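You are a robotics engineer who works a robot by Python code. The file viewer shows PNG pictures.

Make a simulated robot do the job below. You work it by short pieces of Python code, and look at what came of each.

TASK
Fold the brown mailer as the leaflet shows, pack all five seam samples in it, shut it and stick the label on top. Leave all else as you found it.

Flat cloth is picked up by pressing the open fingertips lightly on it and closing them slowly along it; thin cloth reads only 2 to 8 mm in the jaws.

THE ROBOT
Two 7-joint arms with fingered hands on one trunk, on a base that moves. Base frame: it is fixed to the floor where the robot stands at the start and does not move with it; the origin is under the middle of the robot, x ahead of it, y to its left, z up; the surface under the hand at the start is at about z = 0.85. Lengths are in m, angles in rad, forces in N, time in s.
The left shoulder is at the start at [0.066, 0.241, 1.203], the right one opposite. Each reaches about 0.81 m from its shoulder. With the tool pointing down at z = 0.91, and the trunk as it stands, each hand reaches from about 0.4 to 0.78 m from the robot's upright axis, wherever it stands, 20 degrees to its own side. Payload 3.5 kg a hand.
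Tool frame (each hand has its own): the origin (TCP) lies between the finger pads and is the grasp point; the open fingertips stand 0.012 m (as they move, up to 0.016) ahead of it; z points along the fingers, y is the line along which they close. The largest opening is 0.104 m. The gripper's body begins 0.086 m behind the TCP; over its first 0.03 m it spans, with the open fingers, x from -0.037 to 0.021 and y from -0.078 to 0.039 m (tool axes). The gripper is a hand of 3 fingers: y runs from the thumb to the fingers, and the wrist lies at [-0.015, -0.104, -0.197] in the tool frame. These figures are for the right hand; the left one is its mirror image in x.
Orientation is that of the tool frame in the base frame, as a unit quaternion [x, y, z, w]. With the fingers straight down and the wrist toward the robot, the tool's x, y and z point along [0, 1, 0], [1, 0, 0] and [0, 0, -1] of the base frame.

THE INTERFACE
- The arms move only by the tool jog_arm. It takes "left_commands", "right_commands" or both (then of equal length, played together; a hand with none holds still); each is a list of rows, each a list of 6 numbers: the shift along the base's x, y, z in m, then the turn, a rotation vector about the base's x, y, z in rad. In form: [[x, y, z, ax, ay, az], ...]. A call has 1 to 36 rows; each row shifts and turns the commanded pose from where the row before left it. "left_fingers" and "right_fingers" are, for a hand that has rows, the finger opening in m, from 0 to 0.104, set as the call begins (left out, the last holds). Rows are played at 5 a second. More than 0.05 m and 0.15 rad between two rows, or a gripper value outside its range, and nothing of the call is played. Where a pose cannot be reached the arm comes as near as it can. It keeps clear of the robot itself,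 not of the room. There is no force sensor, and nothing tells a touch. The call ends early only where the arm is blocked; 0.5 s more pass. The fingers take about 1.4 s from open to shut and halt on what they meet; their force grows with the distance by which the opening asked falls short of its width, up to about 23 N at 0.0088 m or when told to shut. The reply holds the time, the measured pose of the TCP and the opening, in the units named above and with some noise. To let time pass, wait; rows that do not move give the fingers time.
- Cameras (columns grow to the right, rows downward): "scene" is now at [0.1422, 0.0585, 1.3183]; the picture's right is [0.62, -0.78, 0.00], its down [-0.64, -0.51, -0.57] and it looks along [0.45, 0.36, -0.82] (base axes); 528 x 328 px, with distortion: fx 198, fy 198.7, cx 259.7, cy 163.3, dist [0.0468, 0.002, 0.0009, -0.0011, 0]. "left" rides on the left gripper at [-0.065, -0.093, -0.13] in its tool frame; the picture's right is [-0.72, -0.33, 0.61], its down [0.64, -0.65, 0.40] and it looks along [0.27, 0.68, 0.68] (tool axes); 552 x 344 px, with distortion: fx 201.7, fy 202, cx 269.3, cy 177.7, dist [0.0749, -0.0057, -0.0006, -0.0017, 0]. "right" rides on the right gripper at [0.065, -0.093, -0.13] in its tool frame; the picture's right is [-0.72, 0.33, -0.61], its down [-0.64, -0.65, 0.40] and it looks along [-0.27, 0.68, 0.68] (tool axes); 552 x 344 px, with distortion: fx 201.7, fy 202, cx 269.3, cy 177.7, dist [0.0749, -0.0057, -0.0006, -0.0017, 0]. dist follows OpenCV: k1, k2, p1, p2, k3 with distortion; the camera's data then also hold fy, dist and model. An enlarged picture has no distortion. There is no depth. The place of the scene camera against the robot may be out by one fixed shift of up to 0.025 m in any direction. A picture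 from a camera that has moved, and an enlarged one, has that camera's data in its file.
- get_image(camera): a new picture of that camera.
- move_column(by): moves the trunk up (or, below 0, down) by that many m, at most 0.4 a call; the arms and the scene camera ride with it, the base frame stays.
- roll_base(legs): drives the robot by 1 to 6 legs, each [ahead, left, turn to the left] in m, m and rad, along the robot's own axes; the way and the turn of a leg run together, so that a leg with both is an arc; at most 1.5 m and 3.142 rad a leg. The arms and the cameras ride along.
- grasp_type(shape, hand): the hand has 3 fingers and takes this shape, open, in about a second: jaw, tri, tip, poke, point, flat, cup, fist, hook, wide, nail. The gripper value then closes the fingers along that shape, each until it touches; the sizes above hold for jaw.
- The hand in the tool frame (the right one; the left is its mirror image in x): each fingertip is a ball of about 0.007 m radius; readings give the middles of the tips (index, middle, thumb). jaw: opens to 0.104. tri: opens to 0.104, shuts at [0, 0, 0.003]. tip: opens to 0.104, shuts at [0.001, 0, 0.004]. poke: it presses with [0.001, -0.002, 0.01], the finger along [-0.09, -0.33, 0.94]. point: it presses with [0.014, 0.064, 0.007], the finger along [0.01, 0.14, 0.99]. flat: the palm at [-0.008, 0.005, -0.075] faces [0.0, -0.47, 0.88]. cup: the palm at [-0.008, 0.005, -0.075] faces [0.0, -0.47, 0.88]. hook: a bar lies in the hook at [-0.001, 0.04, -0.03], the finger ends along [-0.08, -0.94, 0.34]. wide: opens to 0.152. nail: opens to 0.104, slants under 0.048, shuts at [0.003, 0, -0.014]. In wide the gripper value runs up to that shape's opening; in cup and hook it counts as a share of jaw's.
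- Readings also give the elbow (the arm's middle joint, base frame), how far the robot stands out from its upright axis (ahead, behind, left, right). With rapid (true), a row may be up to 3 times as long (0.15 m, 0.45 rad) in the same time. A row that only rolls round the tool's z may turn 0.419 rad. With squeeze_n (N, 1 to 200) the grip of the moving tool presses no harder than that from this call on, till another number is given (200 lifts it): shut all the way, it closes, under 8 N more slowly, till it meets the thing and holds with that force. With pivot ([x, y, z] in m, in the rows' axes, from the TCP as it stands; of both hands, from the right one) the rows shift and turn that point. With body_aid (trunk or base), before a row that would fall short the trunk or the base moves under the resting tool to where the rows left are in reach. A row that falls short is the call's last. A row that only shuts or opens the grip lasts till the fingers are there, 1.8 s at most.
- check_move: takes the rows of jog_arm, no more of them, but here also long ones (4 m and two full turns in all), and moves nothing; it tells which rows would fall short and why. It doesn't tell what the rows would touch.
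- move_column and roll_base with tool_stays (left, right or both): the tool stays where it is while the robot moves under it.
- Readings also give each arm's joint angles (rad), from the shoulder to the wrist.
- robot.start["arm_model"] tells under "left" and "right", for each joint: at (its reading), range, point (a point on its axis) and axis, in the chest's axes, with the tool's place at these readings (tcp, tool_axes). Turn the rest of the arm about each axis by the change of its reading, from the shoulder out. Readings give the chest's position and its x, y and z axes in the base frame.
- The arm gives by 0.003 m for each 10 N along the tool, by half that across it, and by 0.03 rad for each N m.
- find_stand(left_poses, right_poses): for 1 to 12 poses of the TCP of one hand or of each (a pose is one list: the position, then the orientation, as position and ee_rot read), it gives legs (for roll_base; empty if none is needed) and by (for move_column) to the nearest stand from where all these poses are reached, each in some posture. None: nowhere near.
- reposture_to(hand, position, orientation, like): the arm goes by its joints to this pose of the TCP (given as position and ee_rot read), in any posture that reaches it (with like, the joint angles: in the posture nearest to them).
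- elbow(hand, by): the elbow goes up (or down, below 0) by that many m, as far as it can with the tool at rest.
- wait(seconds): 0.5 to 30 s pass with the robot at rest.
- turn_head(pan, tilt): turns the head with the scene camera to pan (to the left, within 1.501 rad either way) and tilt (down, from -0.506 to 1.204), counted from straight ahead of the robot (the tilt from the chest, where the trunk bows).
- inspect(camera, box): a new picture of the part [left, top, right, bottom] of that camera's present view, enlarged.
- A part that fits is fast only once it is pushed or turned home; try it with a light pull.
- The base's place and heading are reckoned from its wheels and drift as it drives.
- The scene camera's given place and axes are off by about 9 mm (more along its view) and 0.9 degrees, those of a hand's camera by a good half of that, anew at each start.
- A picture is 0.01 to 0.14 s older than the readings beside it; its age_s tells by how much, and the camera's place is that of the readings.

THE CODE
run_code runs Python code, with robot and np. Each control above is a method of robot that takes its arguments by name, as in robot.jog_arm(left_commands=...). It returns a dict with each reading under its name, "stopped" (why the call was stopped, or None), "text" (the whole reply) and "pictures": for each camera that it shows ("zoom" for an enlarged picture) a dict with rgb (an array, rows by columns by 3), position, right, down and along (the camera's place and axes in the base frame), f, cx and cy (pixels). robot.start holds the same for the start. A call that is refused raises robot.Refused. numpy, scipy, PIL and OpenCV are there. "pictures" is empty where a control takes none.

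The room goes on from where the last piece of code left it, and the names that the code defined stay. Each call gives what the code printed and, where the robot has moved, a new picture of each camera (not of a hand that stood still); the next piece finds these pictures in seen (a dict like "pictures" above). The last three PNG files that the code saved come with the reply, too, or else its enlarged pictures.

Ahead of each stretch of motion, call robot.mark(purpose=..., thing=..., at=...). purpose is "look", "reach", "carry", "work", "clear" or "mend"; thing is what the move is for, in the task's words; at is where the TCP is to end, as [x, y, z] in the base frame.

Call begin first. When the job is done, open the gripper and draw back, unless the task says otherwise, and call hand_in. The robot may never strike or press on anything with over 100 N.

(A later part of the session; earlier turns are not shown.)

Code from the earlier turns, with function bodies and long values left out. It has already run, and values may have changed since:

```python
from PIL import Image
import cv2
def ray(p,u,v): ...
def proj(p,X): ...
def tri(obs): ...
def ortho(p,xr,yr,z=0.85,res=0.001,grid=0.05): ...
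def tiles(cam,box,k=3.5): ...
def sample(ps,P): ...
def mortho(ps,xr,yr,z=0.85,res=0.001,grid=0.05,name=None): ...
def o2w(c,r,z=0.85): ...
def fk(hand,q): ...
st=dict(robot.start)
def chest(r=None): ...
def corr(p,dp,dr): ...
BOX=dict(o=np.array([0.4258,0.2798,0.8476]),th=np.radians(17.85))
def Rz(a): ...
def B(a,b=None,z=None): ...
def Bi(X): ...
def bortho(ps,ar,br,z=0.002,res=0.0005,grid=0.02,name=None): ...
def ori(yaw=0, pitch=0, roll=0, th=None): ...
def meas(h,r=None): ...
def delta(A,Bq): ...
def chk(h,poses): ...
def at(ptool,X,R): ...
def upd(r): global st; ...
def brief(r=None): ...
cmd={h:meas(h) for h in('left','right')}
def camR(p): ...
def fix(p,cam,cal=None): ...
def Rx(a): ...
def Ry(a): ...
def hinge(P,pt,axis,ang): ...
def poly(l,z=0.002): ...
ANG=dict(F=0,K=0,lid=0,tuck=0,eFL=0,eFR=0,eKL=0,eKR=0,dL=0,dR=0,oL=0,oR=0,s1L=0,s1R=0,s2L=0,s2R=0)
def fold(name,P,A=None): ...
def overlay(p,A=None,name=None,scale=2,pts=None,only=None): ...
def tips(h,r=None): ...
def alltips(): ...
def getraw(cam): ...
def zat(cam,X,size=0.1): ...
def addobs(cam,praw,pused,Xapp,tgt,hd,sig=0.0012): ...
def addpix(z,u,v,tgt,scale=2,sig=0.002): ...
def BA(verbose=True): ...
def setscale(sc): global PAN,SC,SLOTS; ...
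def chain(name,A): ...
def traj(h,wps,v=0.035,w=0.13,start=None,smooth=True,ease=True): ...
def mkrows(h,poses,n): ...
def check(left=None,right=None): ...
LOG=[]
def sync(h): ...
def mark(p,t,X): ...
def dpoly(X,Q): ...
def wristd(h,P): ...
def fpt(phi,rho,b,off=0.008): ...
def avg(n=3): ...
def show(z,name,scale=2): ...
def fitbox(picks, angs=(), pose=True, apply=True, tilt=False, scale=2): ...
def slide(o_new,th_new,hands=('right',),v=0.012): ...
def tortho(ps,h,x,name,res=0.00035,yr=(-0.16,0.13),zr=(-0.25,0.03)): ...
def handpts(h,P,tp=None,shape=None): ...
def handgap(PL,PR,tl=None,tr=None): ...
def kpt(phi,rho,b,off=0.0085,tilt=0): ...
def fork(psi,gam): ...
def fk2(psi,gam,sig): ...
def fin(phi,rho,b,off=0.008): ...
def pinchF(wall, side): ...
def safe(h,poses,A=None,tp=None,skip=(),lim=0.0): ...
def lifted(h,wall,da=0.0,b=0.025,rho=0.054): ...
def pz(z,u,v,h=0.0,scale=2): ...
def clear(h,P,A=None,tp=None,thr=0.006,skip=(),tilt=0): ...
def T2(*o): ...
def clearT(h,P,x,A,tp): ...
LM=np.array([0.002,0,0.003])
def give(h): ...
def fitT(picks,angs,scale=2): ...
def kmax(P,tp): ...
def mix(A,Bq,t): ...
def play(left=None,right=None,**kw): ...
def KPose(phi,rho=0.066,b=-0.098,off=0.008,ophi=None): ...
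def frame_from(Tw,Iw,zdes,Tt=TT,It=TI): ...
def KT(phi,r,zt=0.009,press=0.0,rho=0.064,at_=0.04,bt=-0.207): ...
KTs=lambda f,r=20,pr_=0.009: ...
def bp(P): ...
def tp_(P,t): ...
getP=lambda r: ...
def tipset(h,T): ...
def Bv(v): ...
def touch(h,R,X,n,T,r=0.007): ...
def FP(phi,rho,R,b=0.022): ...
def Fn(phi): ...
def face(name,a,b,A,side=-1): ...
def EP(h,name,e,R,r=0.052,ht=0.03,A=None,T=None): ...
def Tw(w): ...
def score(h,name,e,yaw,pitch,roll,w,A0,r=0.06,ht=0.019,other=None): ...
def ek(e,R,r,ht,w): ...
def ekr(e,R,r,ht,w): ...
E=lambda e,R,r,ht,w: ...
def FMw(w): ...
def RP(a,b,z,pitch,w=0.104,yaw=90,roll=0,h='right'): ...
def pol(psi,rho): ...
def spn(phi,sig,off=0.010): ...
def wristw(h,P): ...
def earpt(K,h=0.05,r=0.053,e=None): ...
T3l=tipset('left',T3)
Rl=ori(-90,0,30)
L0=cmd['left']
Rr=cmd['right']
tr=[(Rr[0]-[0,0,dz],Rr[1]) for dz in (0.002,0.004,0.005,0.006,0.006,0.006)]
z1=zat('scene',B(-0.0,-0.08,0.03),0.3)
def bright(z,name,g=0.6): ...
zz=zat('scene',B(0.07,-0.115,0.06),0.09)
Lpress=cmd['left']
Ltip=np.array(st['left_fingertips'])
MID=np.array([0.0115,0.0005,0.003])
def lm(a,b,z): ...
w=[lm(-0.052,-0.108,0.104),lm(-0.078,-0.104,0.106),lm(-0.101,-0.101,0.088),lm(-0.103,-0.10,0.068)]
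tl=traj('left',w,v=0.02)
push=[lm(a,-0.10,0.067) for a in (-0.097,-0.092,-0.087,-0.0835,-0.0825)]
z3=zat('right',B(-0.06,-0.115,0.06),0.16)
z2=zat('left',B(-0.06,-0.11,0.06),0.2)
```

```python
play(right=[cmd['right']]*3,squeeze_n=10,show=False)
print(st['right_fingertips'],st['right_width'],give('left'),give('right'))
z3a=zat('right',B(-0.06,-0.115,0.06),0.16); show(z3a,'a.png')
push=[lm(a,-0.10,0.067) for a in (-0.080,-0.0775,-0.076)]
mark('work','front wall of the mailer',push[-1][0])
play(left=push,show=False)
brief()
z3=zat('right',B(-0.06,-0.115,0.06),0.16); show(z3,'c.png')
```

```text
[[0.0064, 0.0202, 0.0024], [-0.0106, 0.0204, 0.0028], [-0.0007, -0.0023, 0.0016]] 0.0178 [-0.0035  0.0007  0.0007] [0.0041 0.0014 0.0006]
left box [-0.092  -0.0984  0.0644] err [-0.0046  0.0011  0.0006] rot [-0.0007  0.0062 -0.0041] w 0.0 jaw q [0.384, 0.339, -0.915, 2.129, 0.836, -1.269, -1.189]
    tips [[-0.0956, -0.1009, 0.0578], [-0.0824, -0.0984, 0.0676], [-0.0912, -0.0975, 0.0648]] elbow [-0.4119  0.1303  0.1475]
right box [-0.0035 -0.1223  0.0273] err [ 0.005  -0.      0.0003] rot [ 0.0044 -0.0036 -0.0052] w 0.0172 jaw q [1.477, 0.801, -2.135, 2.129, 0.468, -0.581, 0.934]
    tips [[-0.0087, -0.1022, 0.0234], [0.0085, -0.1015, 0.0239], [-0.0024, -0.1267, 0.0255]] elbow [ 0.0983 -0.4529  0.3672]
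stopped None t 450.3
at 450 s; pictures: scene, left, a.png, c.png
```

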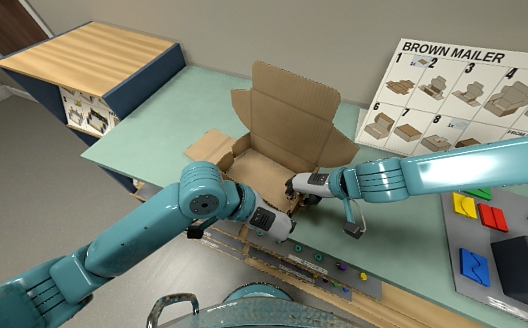

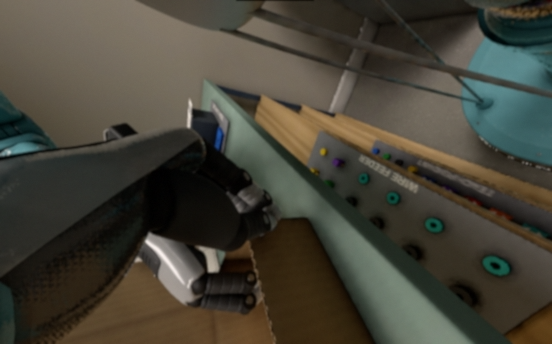

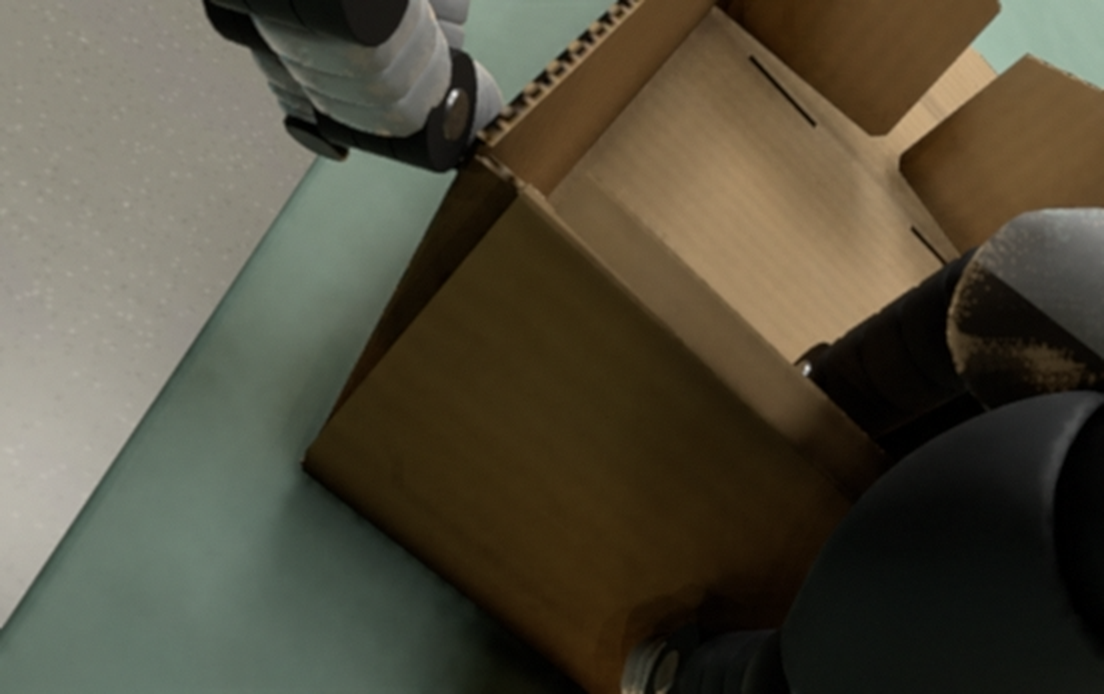

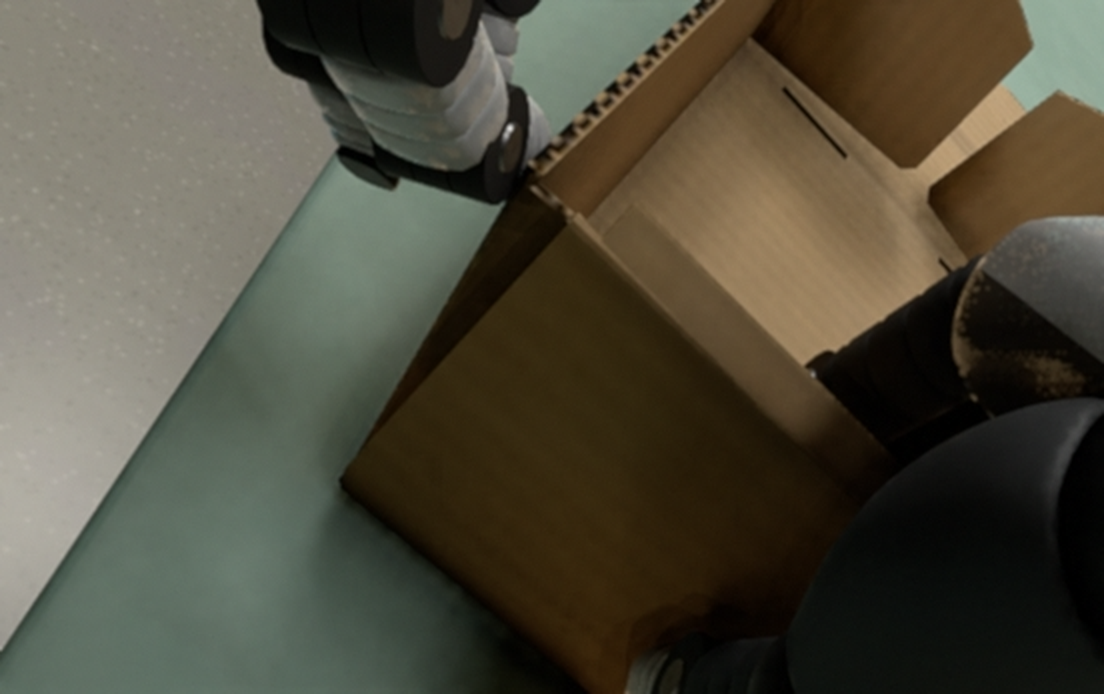

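```python
w=[lm(-0.092,-0.098,0.072),lm(-0.097,-0.085,0.102),(B(-0.07,0.0,0.118),ori(-90,0,22)),(B(-0.035,0.10,0.112),ori(-90,0,12))]
tl=traj('left',w,v=0.035)
mark('reach','front left ear of the mailer',tl[-1][0])
play(left=tl,lf=0.03,show=False)
brief()
z1=zat('scene',B(0.0,0.02,0.03),0.6)
z2=zat('left',B(0.0,-0.11,0.015),0.17); bright(z2,'b.png',0.7)
z3=zat('right',B(-0.03,-0.02,0.04),0.3)
overlay(z1,name='a.png'); overlay(z3,name='c.png')
```

```text
left box [-0.0361  0.1012  0.1144] err [-0.0011  0.0012  0.0024] rot [-0.0042  0.0032 -0.0038] w 0.0294 jaw q [0.841, 0.405, -0.67, 1.541, 1.405, -1.648, -1.428]
    tips [[-0.0411, 0.0783, 0.1097], [-0.0249, 0.0793, 0.113], [-0.035, 0.1248, 0.1111]] elbow [-0.3283  0.2076  0.2339]
right box [-0.0076 -0.1237  0.0278] err [ 0.0009 -0.0014  0.0008] rot [ 0.      0.     -0.0033] w 0.0172 jaw q [1.475, 0.799, -2.135, 2.133, 0.469, -0.579, 0.934]
    tips [[-0.0128, -0.1035, 0.0238], [0.0044, -0.1028, 0.0243], [-0.0074, -0.1277, 0.026]] elbow [ 0.0983 -0.4529  0.3672]
stopped None t 452.5
at 453 s; pictures: scene, left, b.png, a.png, c.png
```

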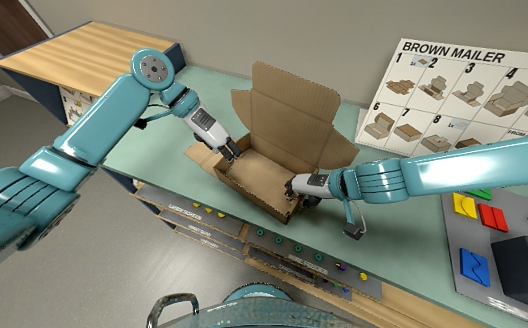

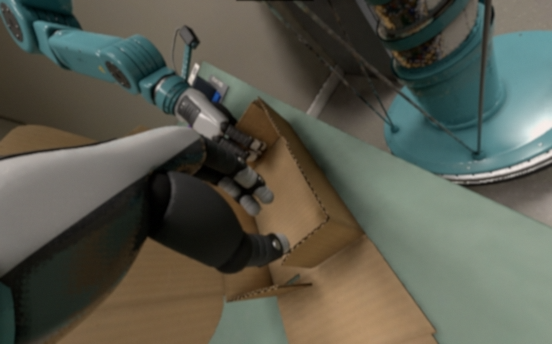

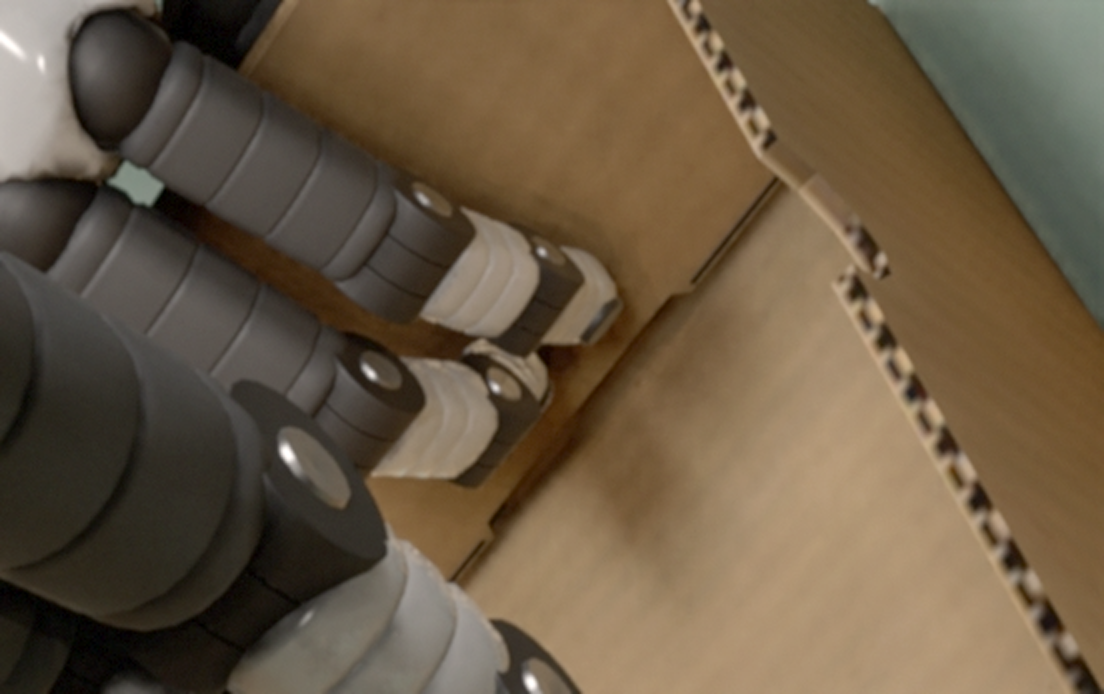

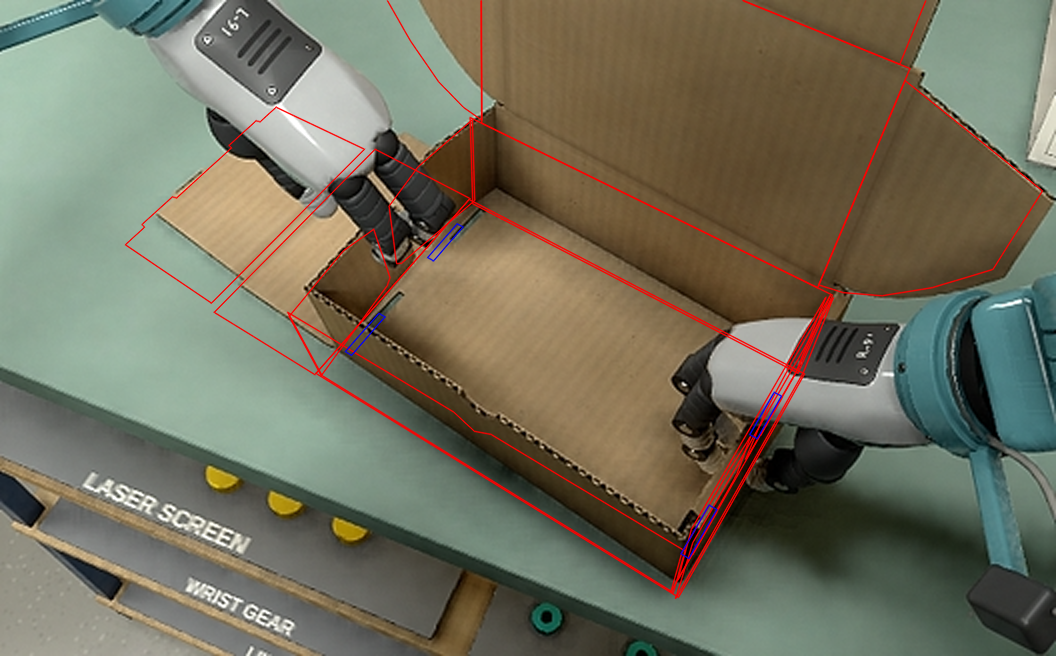

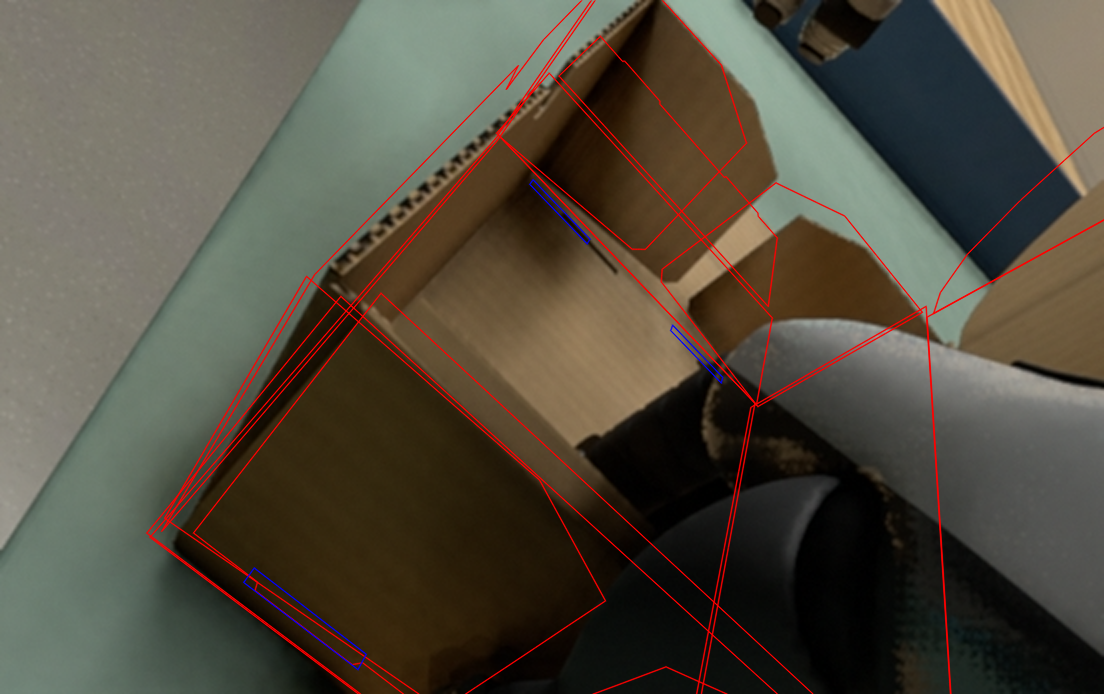

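```python
pk=[(z1,157,214,'iL',-71.5,281.5),(z1,242,275,'oL',-78.5,199),(z1,403,293,'base',-25,112.6),(z1,483,211,'base',56.6,112.6),(z3,616,271,'base',-25,112.6),(z3,173,547,'oR',-78.5,-120),(z1,679,590,'oR',-78.5,-120)]
fitbox(pk)
za=zat('left',B(-0.03,-0.111,0.004),0.06); bright(za,'a.png',0.7)
ANG.update(F=83,s1R=70,s2R=110,oR=90.5)
overlay(za,name='b.png',only=['base','iR'])
zb=zat('scene',B(-0.07,-0.113,0.05),0.07); bright(zb,'c.png',0.7)
```

```text
move [ 0.0122 -0.0029] turn -3.51  {} res mm [1.  4.8 0.5 1.3 2.8 1.  1.8]
at 453 s; pictures: a.png, b.png, c.png
```

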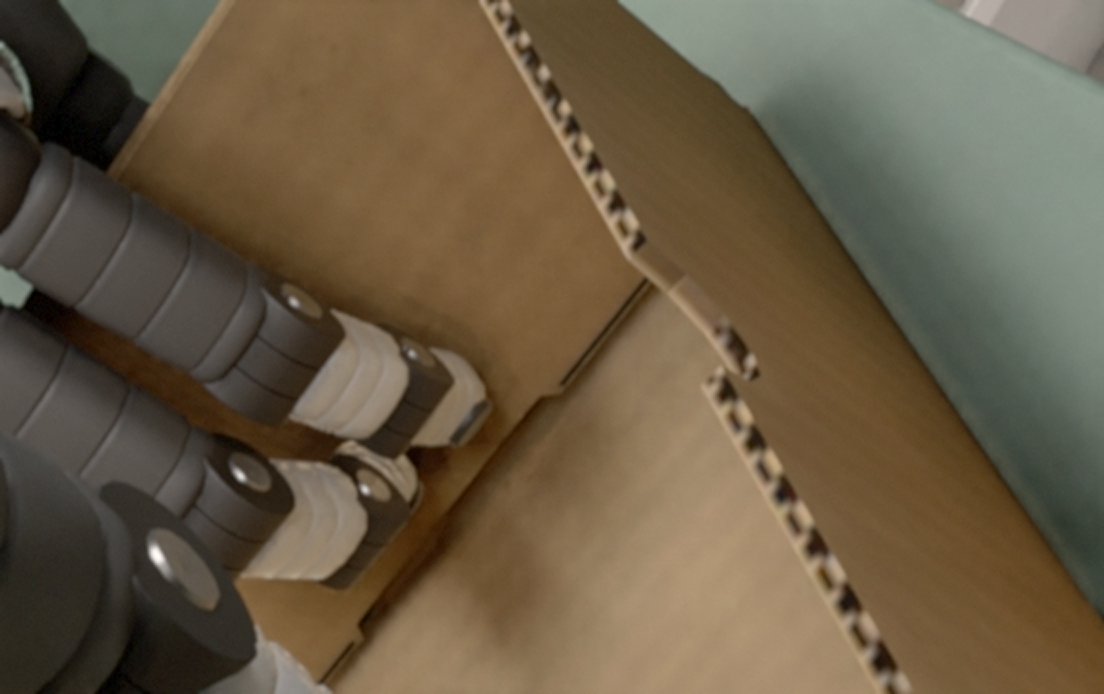

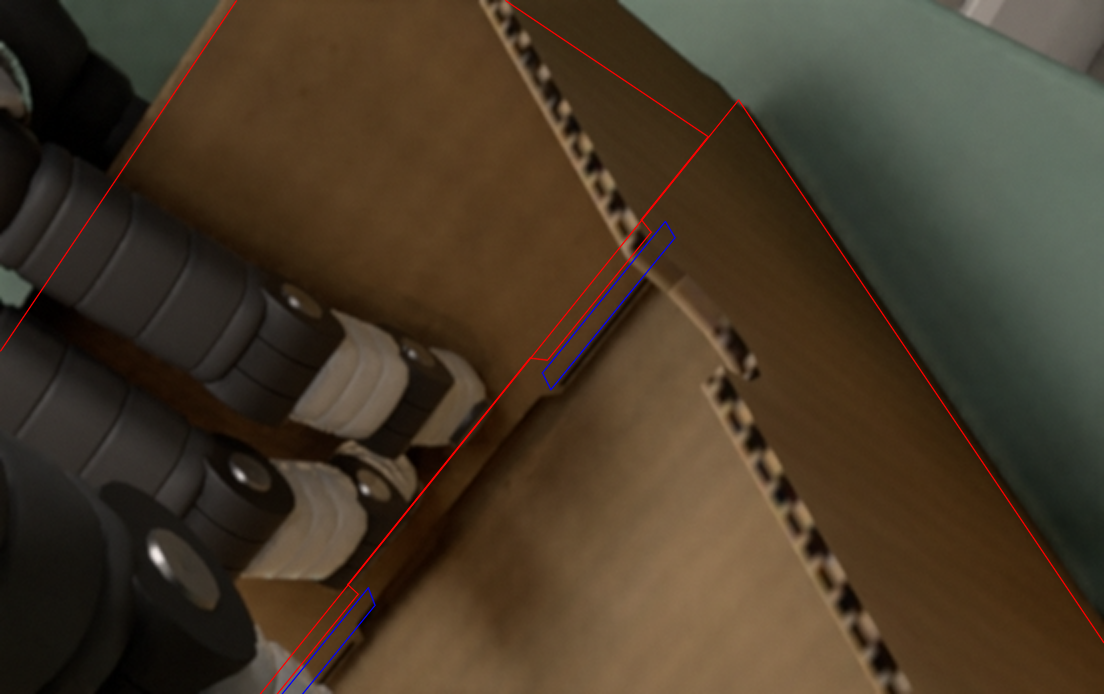

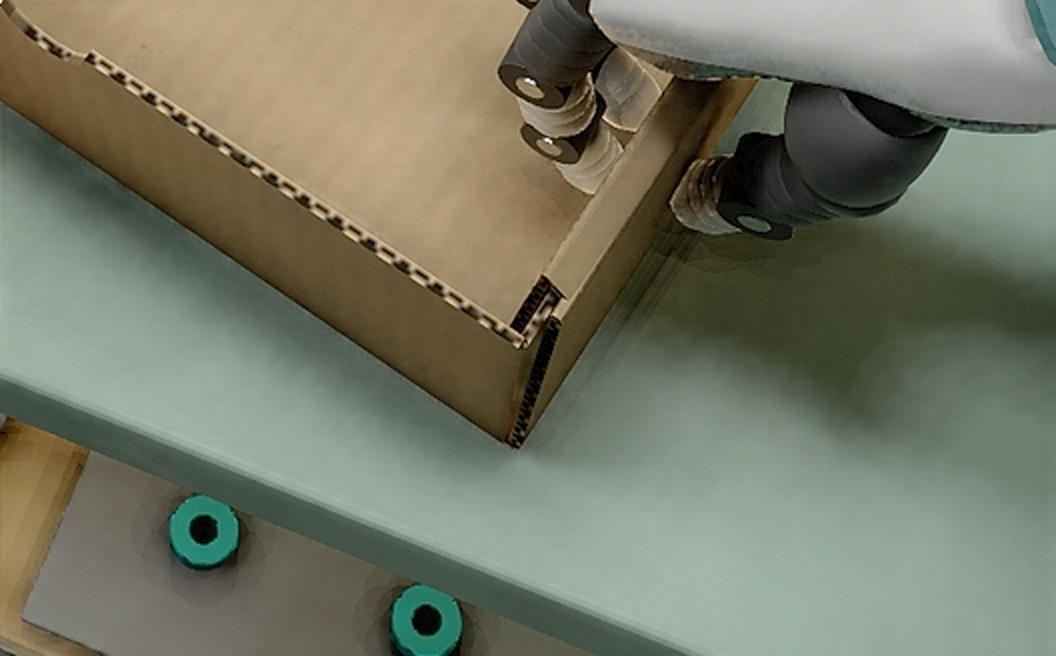

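```python
def onplane(z,u,v,axis,val,scale=2):
    o=np.array(z['position']); d=ray(z,u/scale,v/scale)
    d=d[-1] if isinstance(d,tuple) else d
    ob=Bi(o); db=Rz(BOX['th']).T@d
    return (ob+db*(val-ob[axis])/db[axis]).round(4)
print('cam',Bi(za['position']).round(3),Bi(zb['position']).round(3))
print('tab corner: on a',onplane(za,556,395,0,-0.0267),'on z=2',onplane(za,556,395,2,0.002),'z=4',onplane(za,556,395,2,0.004))
print('back tab corner',onplane(za,361,640,0,0.0267),onplane(za,361,640,2,0.002))
print('foot of front wall',onplane(za,745,106,2,0.001))
print('ridge in L',onplane(za,117,178,2,0.084),onplane(za,232,3,2,0.084))
for px in [(541,278),(511,328)]: print('inner edge',onplane(zb,*px,0,-0.0737),onplane(zb,*px,0,-0.0725))
for px in [(559,320),(519,446)]: print('outer edge',onplane(zb,*px,0,-0.0776))
print('ridge scene',onplane(zb,545,277,2,0.084),onplane(zb,655,105,2,0.084),'outer crease',onplane(zb,566,297,2,0.081))
print(Bi(tips('right')).round(4))
```

```text
cam [-0.153  0.188  0.223] [-0.252 -0.157  0.519]
tab corner: on a [-0.0267 -0.103   0.0049] on z=2 [-0.0251 -0.1068  0.002 ] z=4 [-0.0262 -0.1041  0.004 ]
back tab corner [ 0.0267 -0.1004  0.0059] [ 0.0299 -0.1056  0.002 ]
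foot of front wall [-0.0767 -0.1174  0.001 ]
ridge in L [-0.0253 -0.1068  0.084 ] [-0.0547 -0.1076  0.084 ]
inner edge [-0.0737 -0.1114  0.0865] [-0.0725 -0.1111  0.0836]
inner edge [-0.0737 -0.1088  0.0561] [-0.0725 -0.1085  0.053 ]
outer edge [-0.0776 -0.1182  0.0836]
outer edge [-0.0776 -0.1193  0.0113]
ridge scene [-0.072  -0.1116  0.084 ] [-0.0283 -0.1105  0.084 ] outer crease [-0.0718 -0.1166  0.081 ]
[[-0.0188 -0.102   0.0238]
 [-0.0017 -0.1002  0.0243]
 [-0.012  -0.1257  0.026 ]]
at 453 s; pictures: none, as the robot has not moved
```

```python
z2=zat('left',B(0.0,0.115,0.05),0.22)
z3=zat('right',B(0.0,0.115,0.04),0.2)
ANG.update(K=85,lid=-1,eFL=87,eKL=84)
overlay(z2,name='b.png');overlay(z3,name='c.png')
z1=zat('scene',B(0.0,0.02,0.05),0.5); overlay(z1,name='a.png')
```

```text
at 453 s; pictures: b.png, c.png, a.png
```

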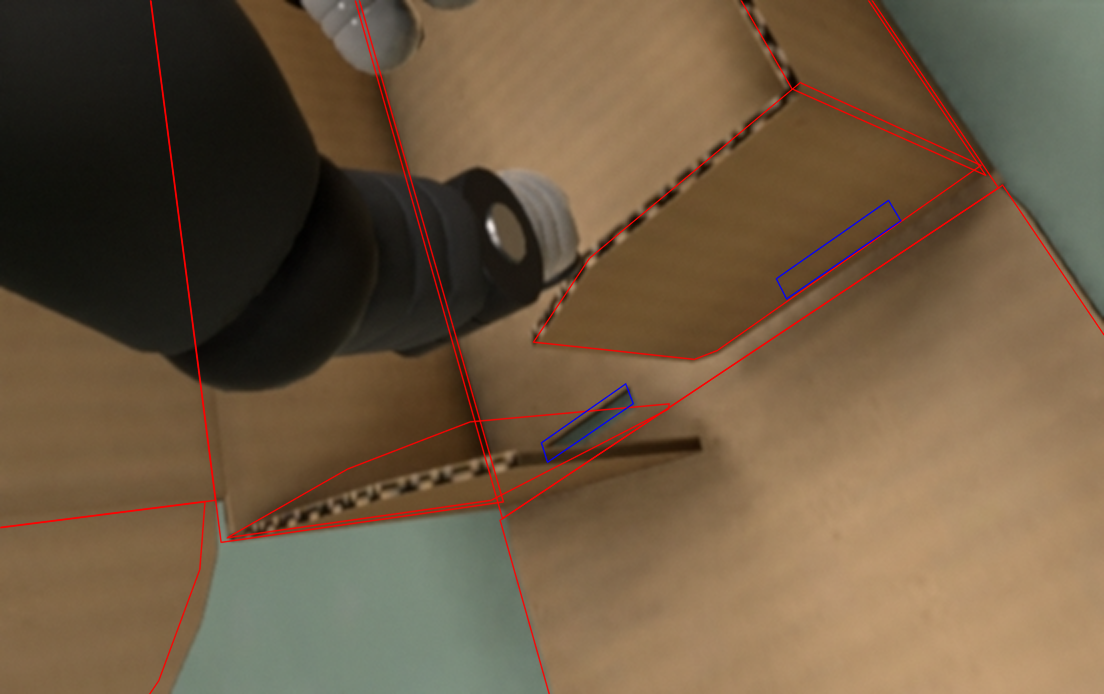

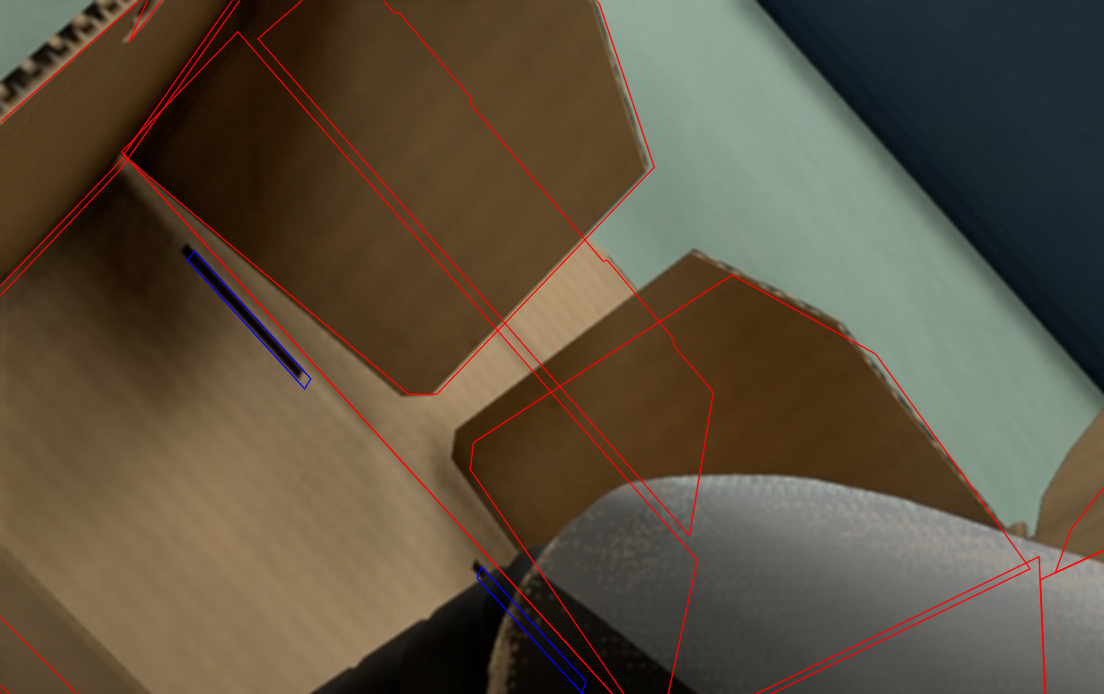

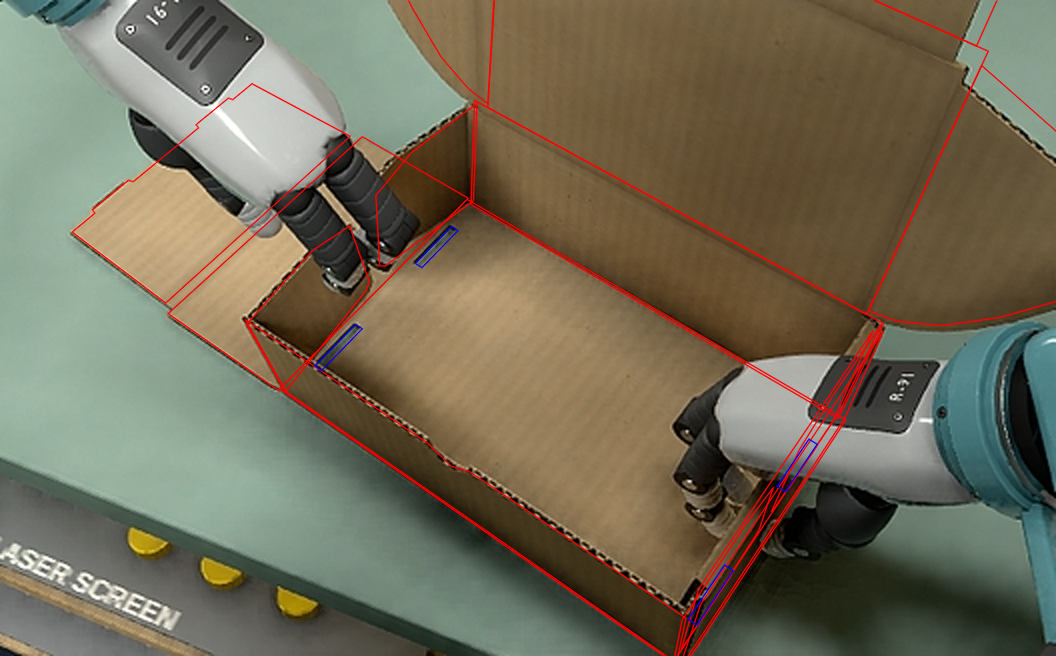

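```python
ANG.update(K=87,lid=1,eKL=74,F=83)
def earF(F,h=0.048,r=0.05): return B(fold('eFL',np.array([[-(0.0766+h),0.1152+r,0.001]]),dict(ANG,F=F))[0])
Rp=ori(-88,0,10)
Pp=at(LM,earF(83)+Bv([0.001,-0.001,-0.002]),Rp)
tl=traj('left',[(Pp[0]-Rp[:,2]*0.035,Rp),Pp],v=0.022)
print([clear('left',p,ANG,tp=T3l,thr=0.005) for p in tl])
mark('mend','front left ear of the mailer, to stand the front wall upright',Pp[0])
play(left=tl,show=False)
play(left=[Pp]*3,lf=0.0,squeeze_n=200,show=False)
print(st['left_fingertips'],st['left_width'])
Rr=cmd['right']; Pr=(Rr[0]+Bv([0,0.005,0]),Rr[1])
play(right=[mix(Rr,Pr,0.5),Pr,Pr],rf=0.036,squeeze_n=200,show=False)
print(st['right_fingertips'],st['right_width'],Bi(tips('right')).round(4).tolist())
d=earF(91.5)-earF(83)
arc=[(Pp[0]+d*t-[0,0,e],ori(-88,0,10-6*t)) for t,e in [(0.25,0),(0.55,0),(0.85,0.001),(1,0.003),(1,0.005)]]
mark('work','front wall of the mailer, by its left ear',arc[-1][0])
play(left=arc,show=False)
brief()
z1=zat('scene',B(-0.02,-0.04,0.04),0.4); overlay(z1,A=dict(ANG,F=90,s1R=65,s2R=105),name='a.png')
z2=zat('left',B(0.0,-0.11,0.015),0.17); bright(z2,'b.png',0.7)
z3=zat('right',B(-0.06,-0.115,0.06),0.16); show(z3,'c.png')
```

```text
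[{}, {}, {}, {}]
[[-0.0093, 0.0048, 0.0034], [0.0106, 0.0047, 0.0032], [-0.0014, -0.0069, 0.0028]] 0.0
[[0.0067, 0.0338, 0.0039], [-0.0109, 0.0331, 0.0042], [-0.0002, -0.0249, 0.0023]] 0.0443 [[-0.0204, -0.0827, 0.0226], [-0.0028, -0.0828, 0.0223], [-0.0115, -0.1412, 0.0242]]
left box [-0.0271  0.1159  0.0487] err [-0.0001 -0.0008  0.0055] rot [-0.0005 -0.0029 -0.0042] w 0.0 jaw q [0.944, 0.244, -0.763, 1.061, 1.349, -1.639, -1.649]
    tips [[-0.0331, 0.1095, 0.0444], [-0.0151, 0.1117, 0.0463], [-0.0286, 0.1225, 0.0465]] elbow [-0.303   0.165   0.2438]
right box [-0.0128 -0.1163  0.0266] err [ 0.0007 -0.0009 -0.0004] rot [ 0.      0.     -0.0033] w 0.0385 jaw q [1.473, 0.784, -2.131, 2.117, 0.476, -0.579, 0.935]
    tips [[-0.0198, -0.089, 0.0227], [-0.0024, -0.0887, 0.0227], [-0.0118, -0.1423, 0.0236]] elbow [ 0.1129 -0.4385  0.3653]
stopped None t 459.0
at 459 s; pictures: scene, right, left, a.png, b.png, c.png
```

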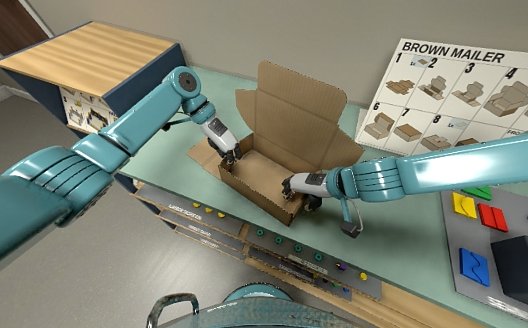

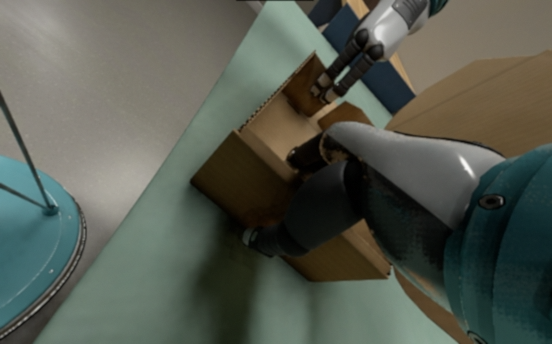

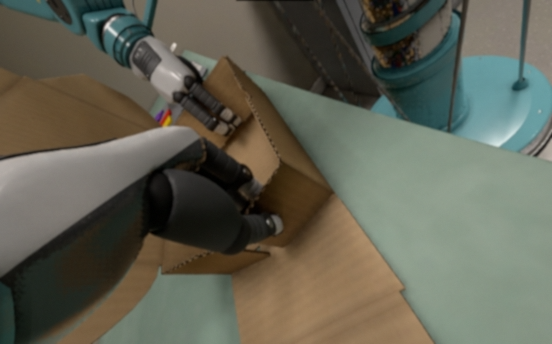

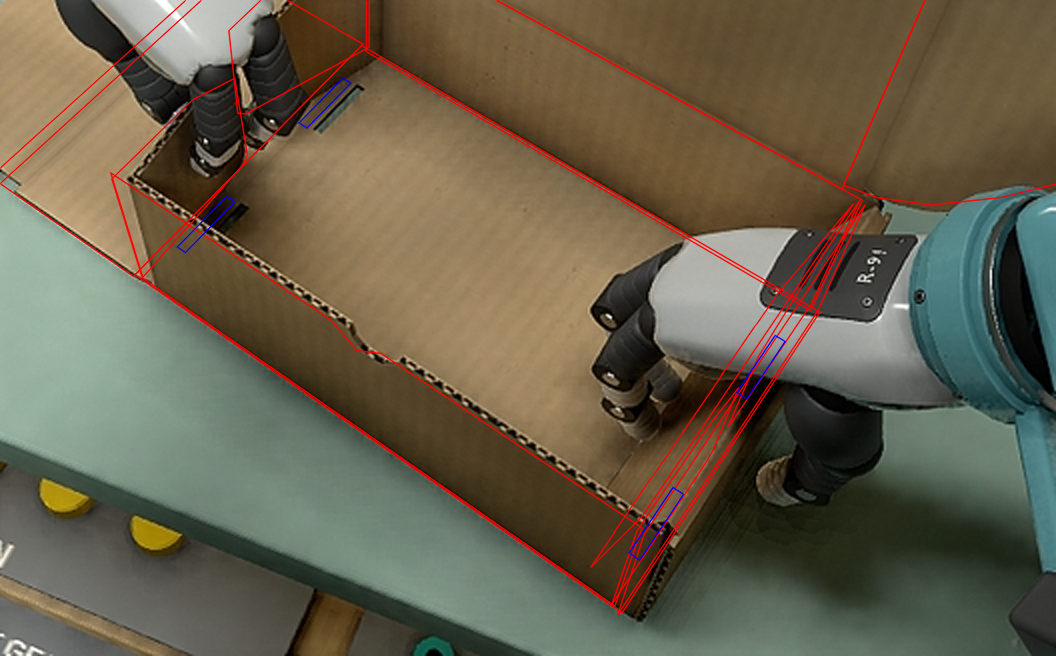

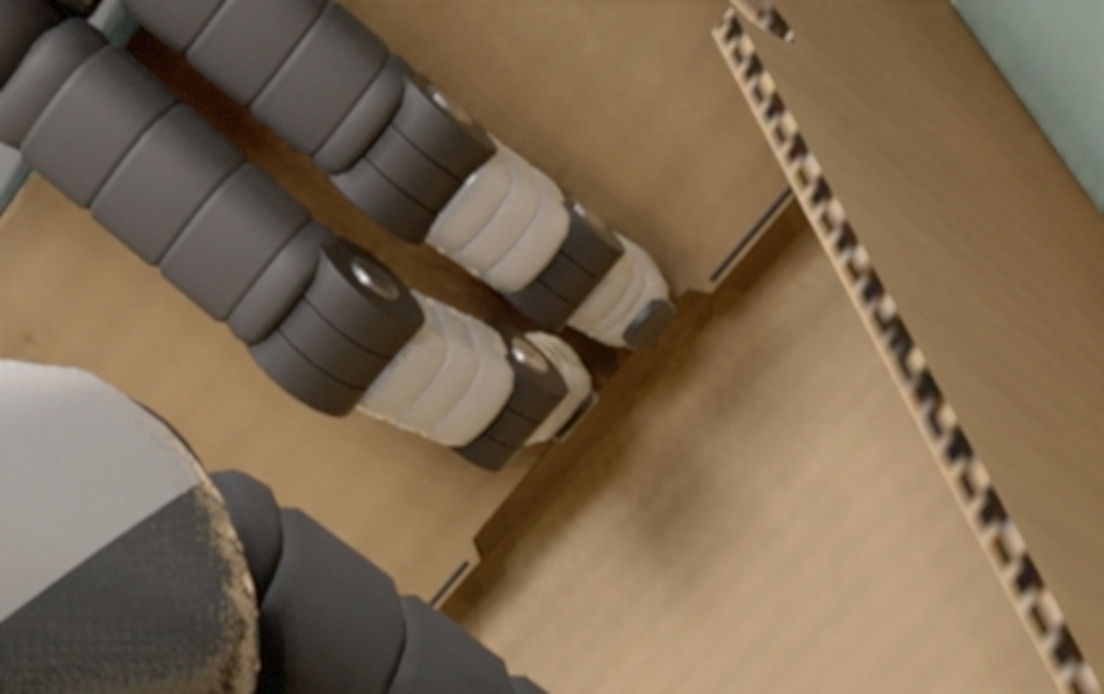

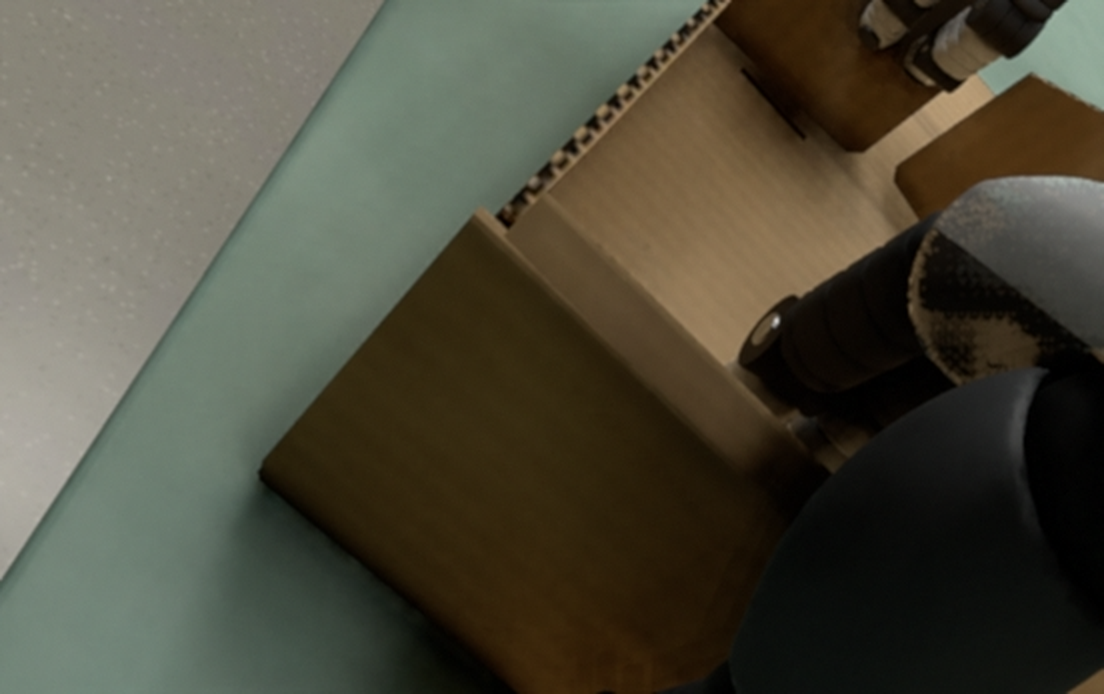

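```python
BOX['o']=BOX['o']+Bv([0.0005,-0.006,0])
ANG.update(F=90.5)
Rr=cmd['right']; print(bp(Rr))
Rq=ori(90,0,0)
P=(B(-0.004,-0.128,0.027),Rq)
mark('work','right side wall of the mailer',P[0])
play(right=[mix(Rr,P,t) for t in (0.2,0.45,0.7,0.9,1)],show=False)
print(st['right_fingertips'],st['right_width'],Bi(tips('right')).round(4).tolist())
z2a=zat('left',B(0.0,-0.11,0.015),0.17); bright(z2a,'a.png',0.7)
play(right=[P]*6,rf=0.0,show=False)
print(st['right_fingertips'],st['right_width'],Bi(tips('right')).round(4).tolist())
z2=zat('left',B(0.0,-0.11,0.015),0.17); bright(z2,'b.png',0.7)
z1=zat('scene',B(-0.02,-0.04,0.04),0.4); overlay(z1,A=dict(ANG,F=90,s1R=75,s2R=105),name='c.png')
```

```text
([-0.0139, -0.1094, 0.027], [-0.04, 1.0, 0.0], [0.0, 0.0, -1.0])
[[0.0062, 0.0266, 0.0039], [-0.0101, 0.0261, 0.0043], [-0.0001, -0.026, 0.003]] 0.0364 [[-0.0095, -0.0992, 0.024], [0.0068, -0.0998, 0.0237], [-0.0032, -0.1518, 0.025]]
[[0.006, 0.0205, 0.0026], [-0.0107, 0.0225, 0.0029], [0.0004, 0.0015, -0.0015]] 0.018 [[-0.0092, -0.1078, 0.0243], [0.0075, -0.1059, 0.024], [-0.0037, -0.1268, 0.0284]]
at 464 s; pictures: scene, right, a.png, b.png, c.png
```

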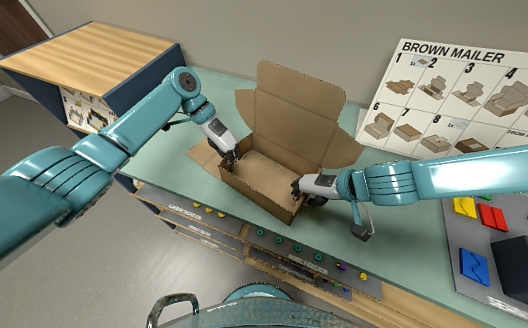

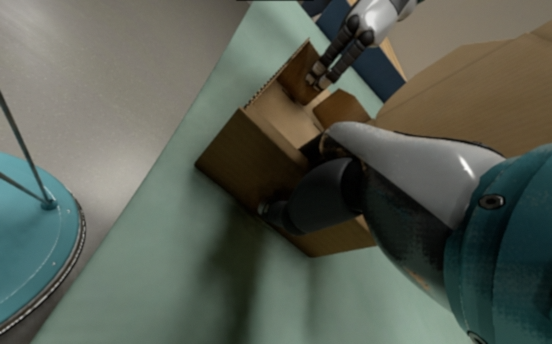

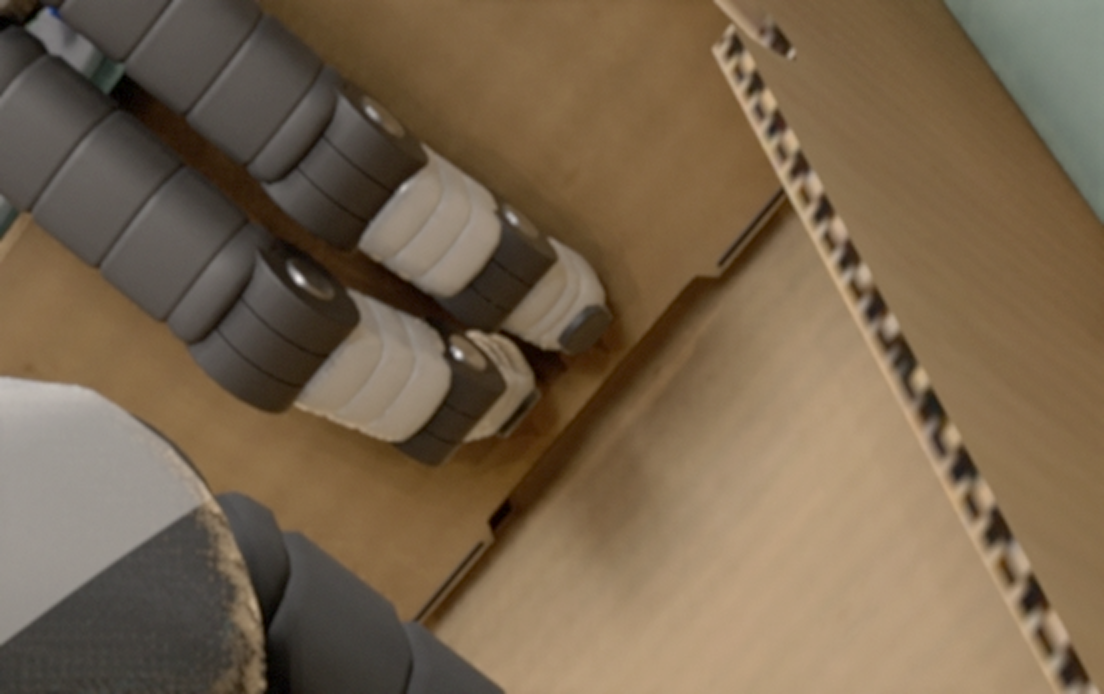

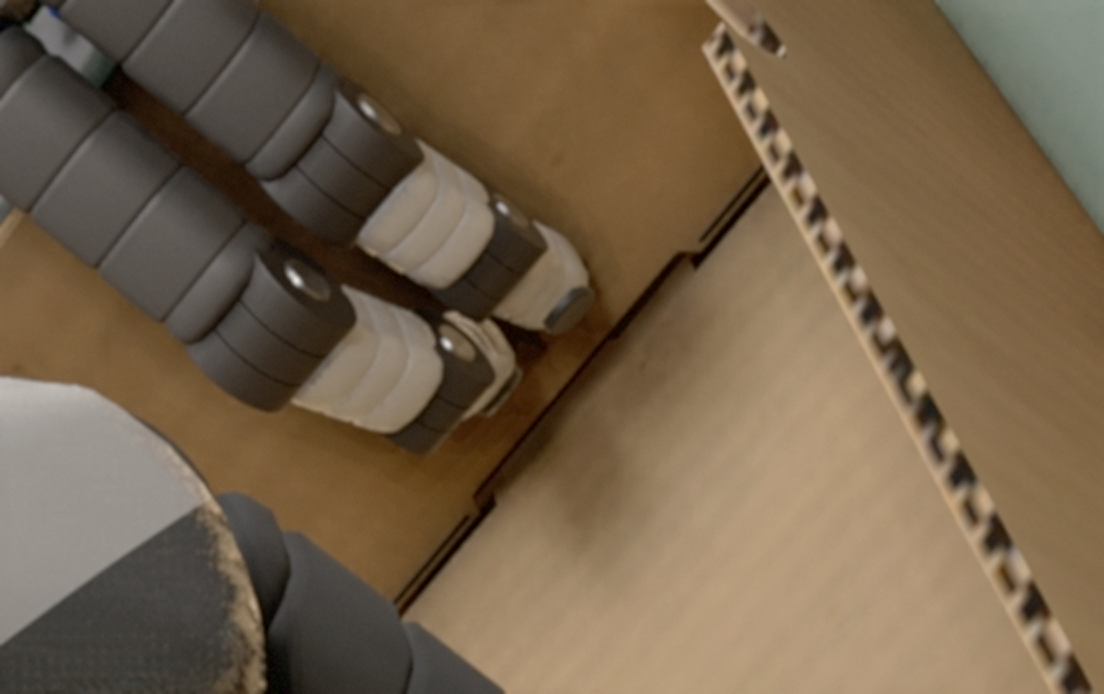

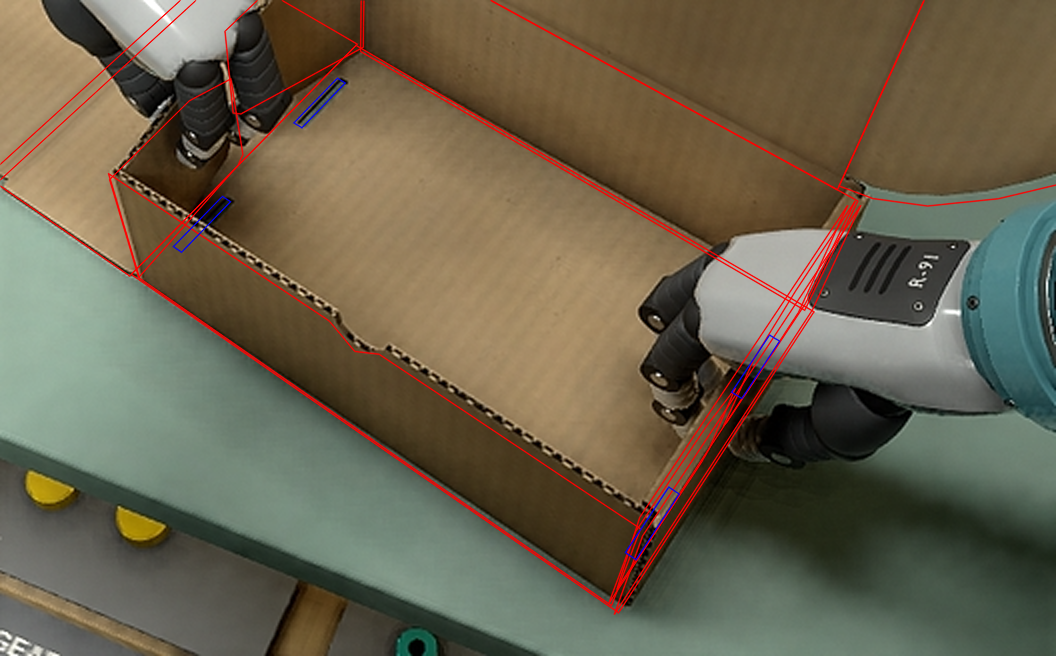

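```python
Rr=cmd['right']
tr=[(Rr[0]-[0,0,dz],Rr[1]) for dz in (0.002,0.0045,0.007,0.008)]
mark('work','right side wall of the mailer',tr[-1][0])
play(right=tr,show=False)
print(st['right_fingertips'],st['right_width'],Bi(tips('right')).round(4).tolist(),give('right'))
z2=zat('left',B(0.0,-0.11,0.015),0.17); bright(z2,'b.png',0.7)
z3=zat('right',B(-0.06,-0.115,0.06),0.16); show(z3,'c.png')
z1=zat('scene',B(-0.07,-0.113,0.05),0.07); bright(z1,'a.png',0.7)
```

```text
[[0.0047, 0.0205, 0.0032], [-0.0111, 0.0221, 0.0025], [0.0004, 0.0015, -0.0015]] 0.0179 [[-0.0081, -0.1079, 0.0211], [0.0077, -0.1063, 0.0219], [-0.0039, -0.1269, 0.0256]] [ 0.0005 -0.0004  0.0051]
at 465 s; pictures: scene, right, b.png, c.png, a.png
```

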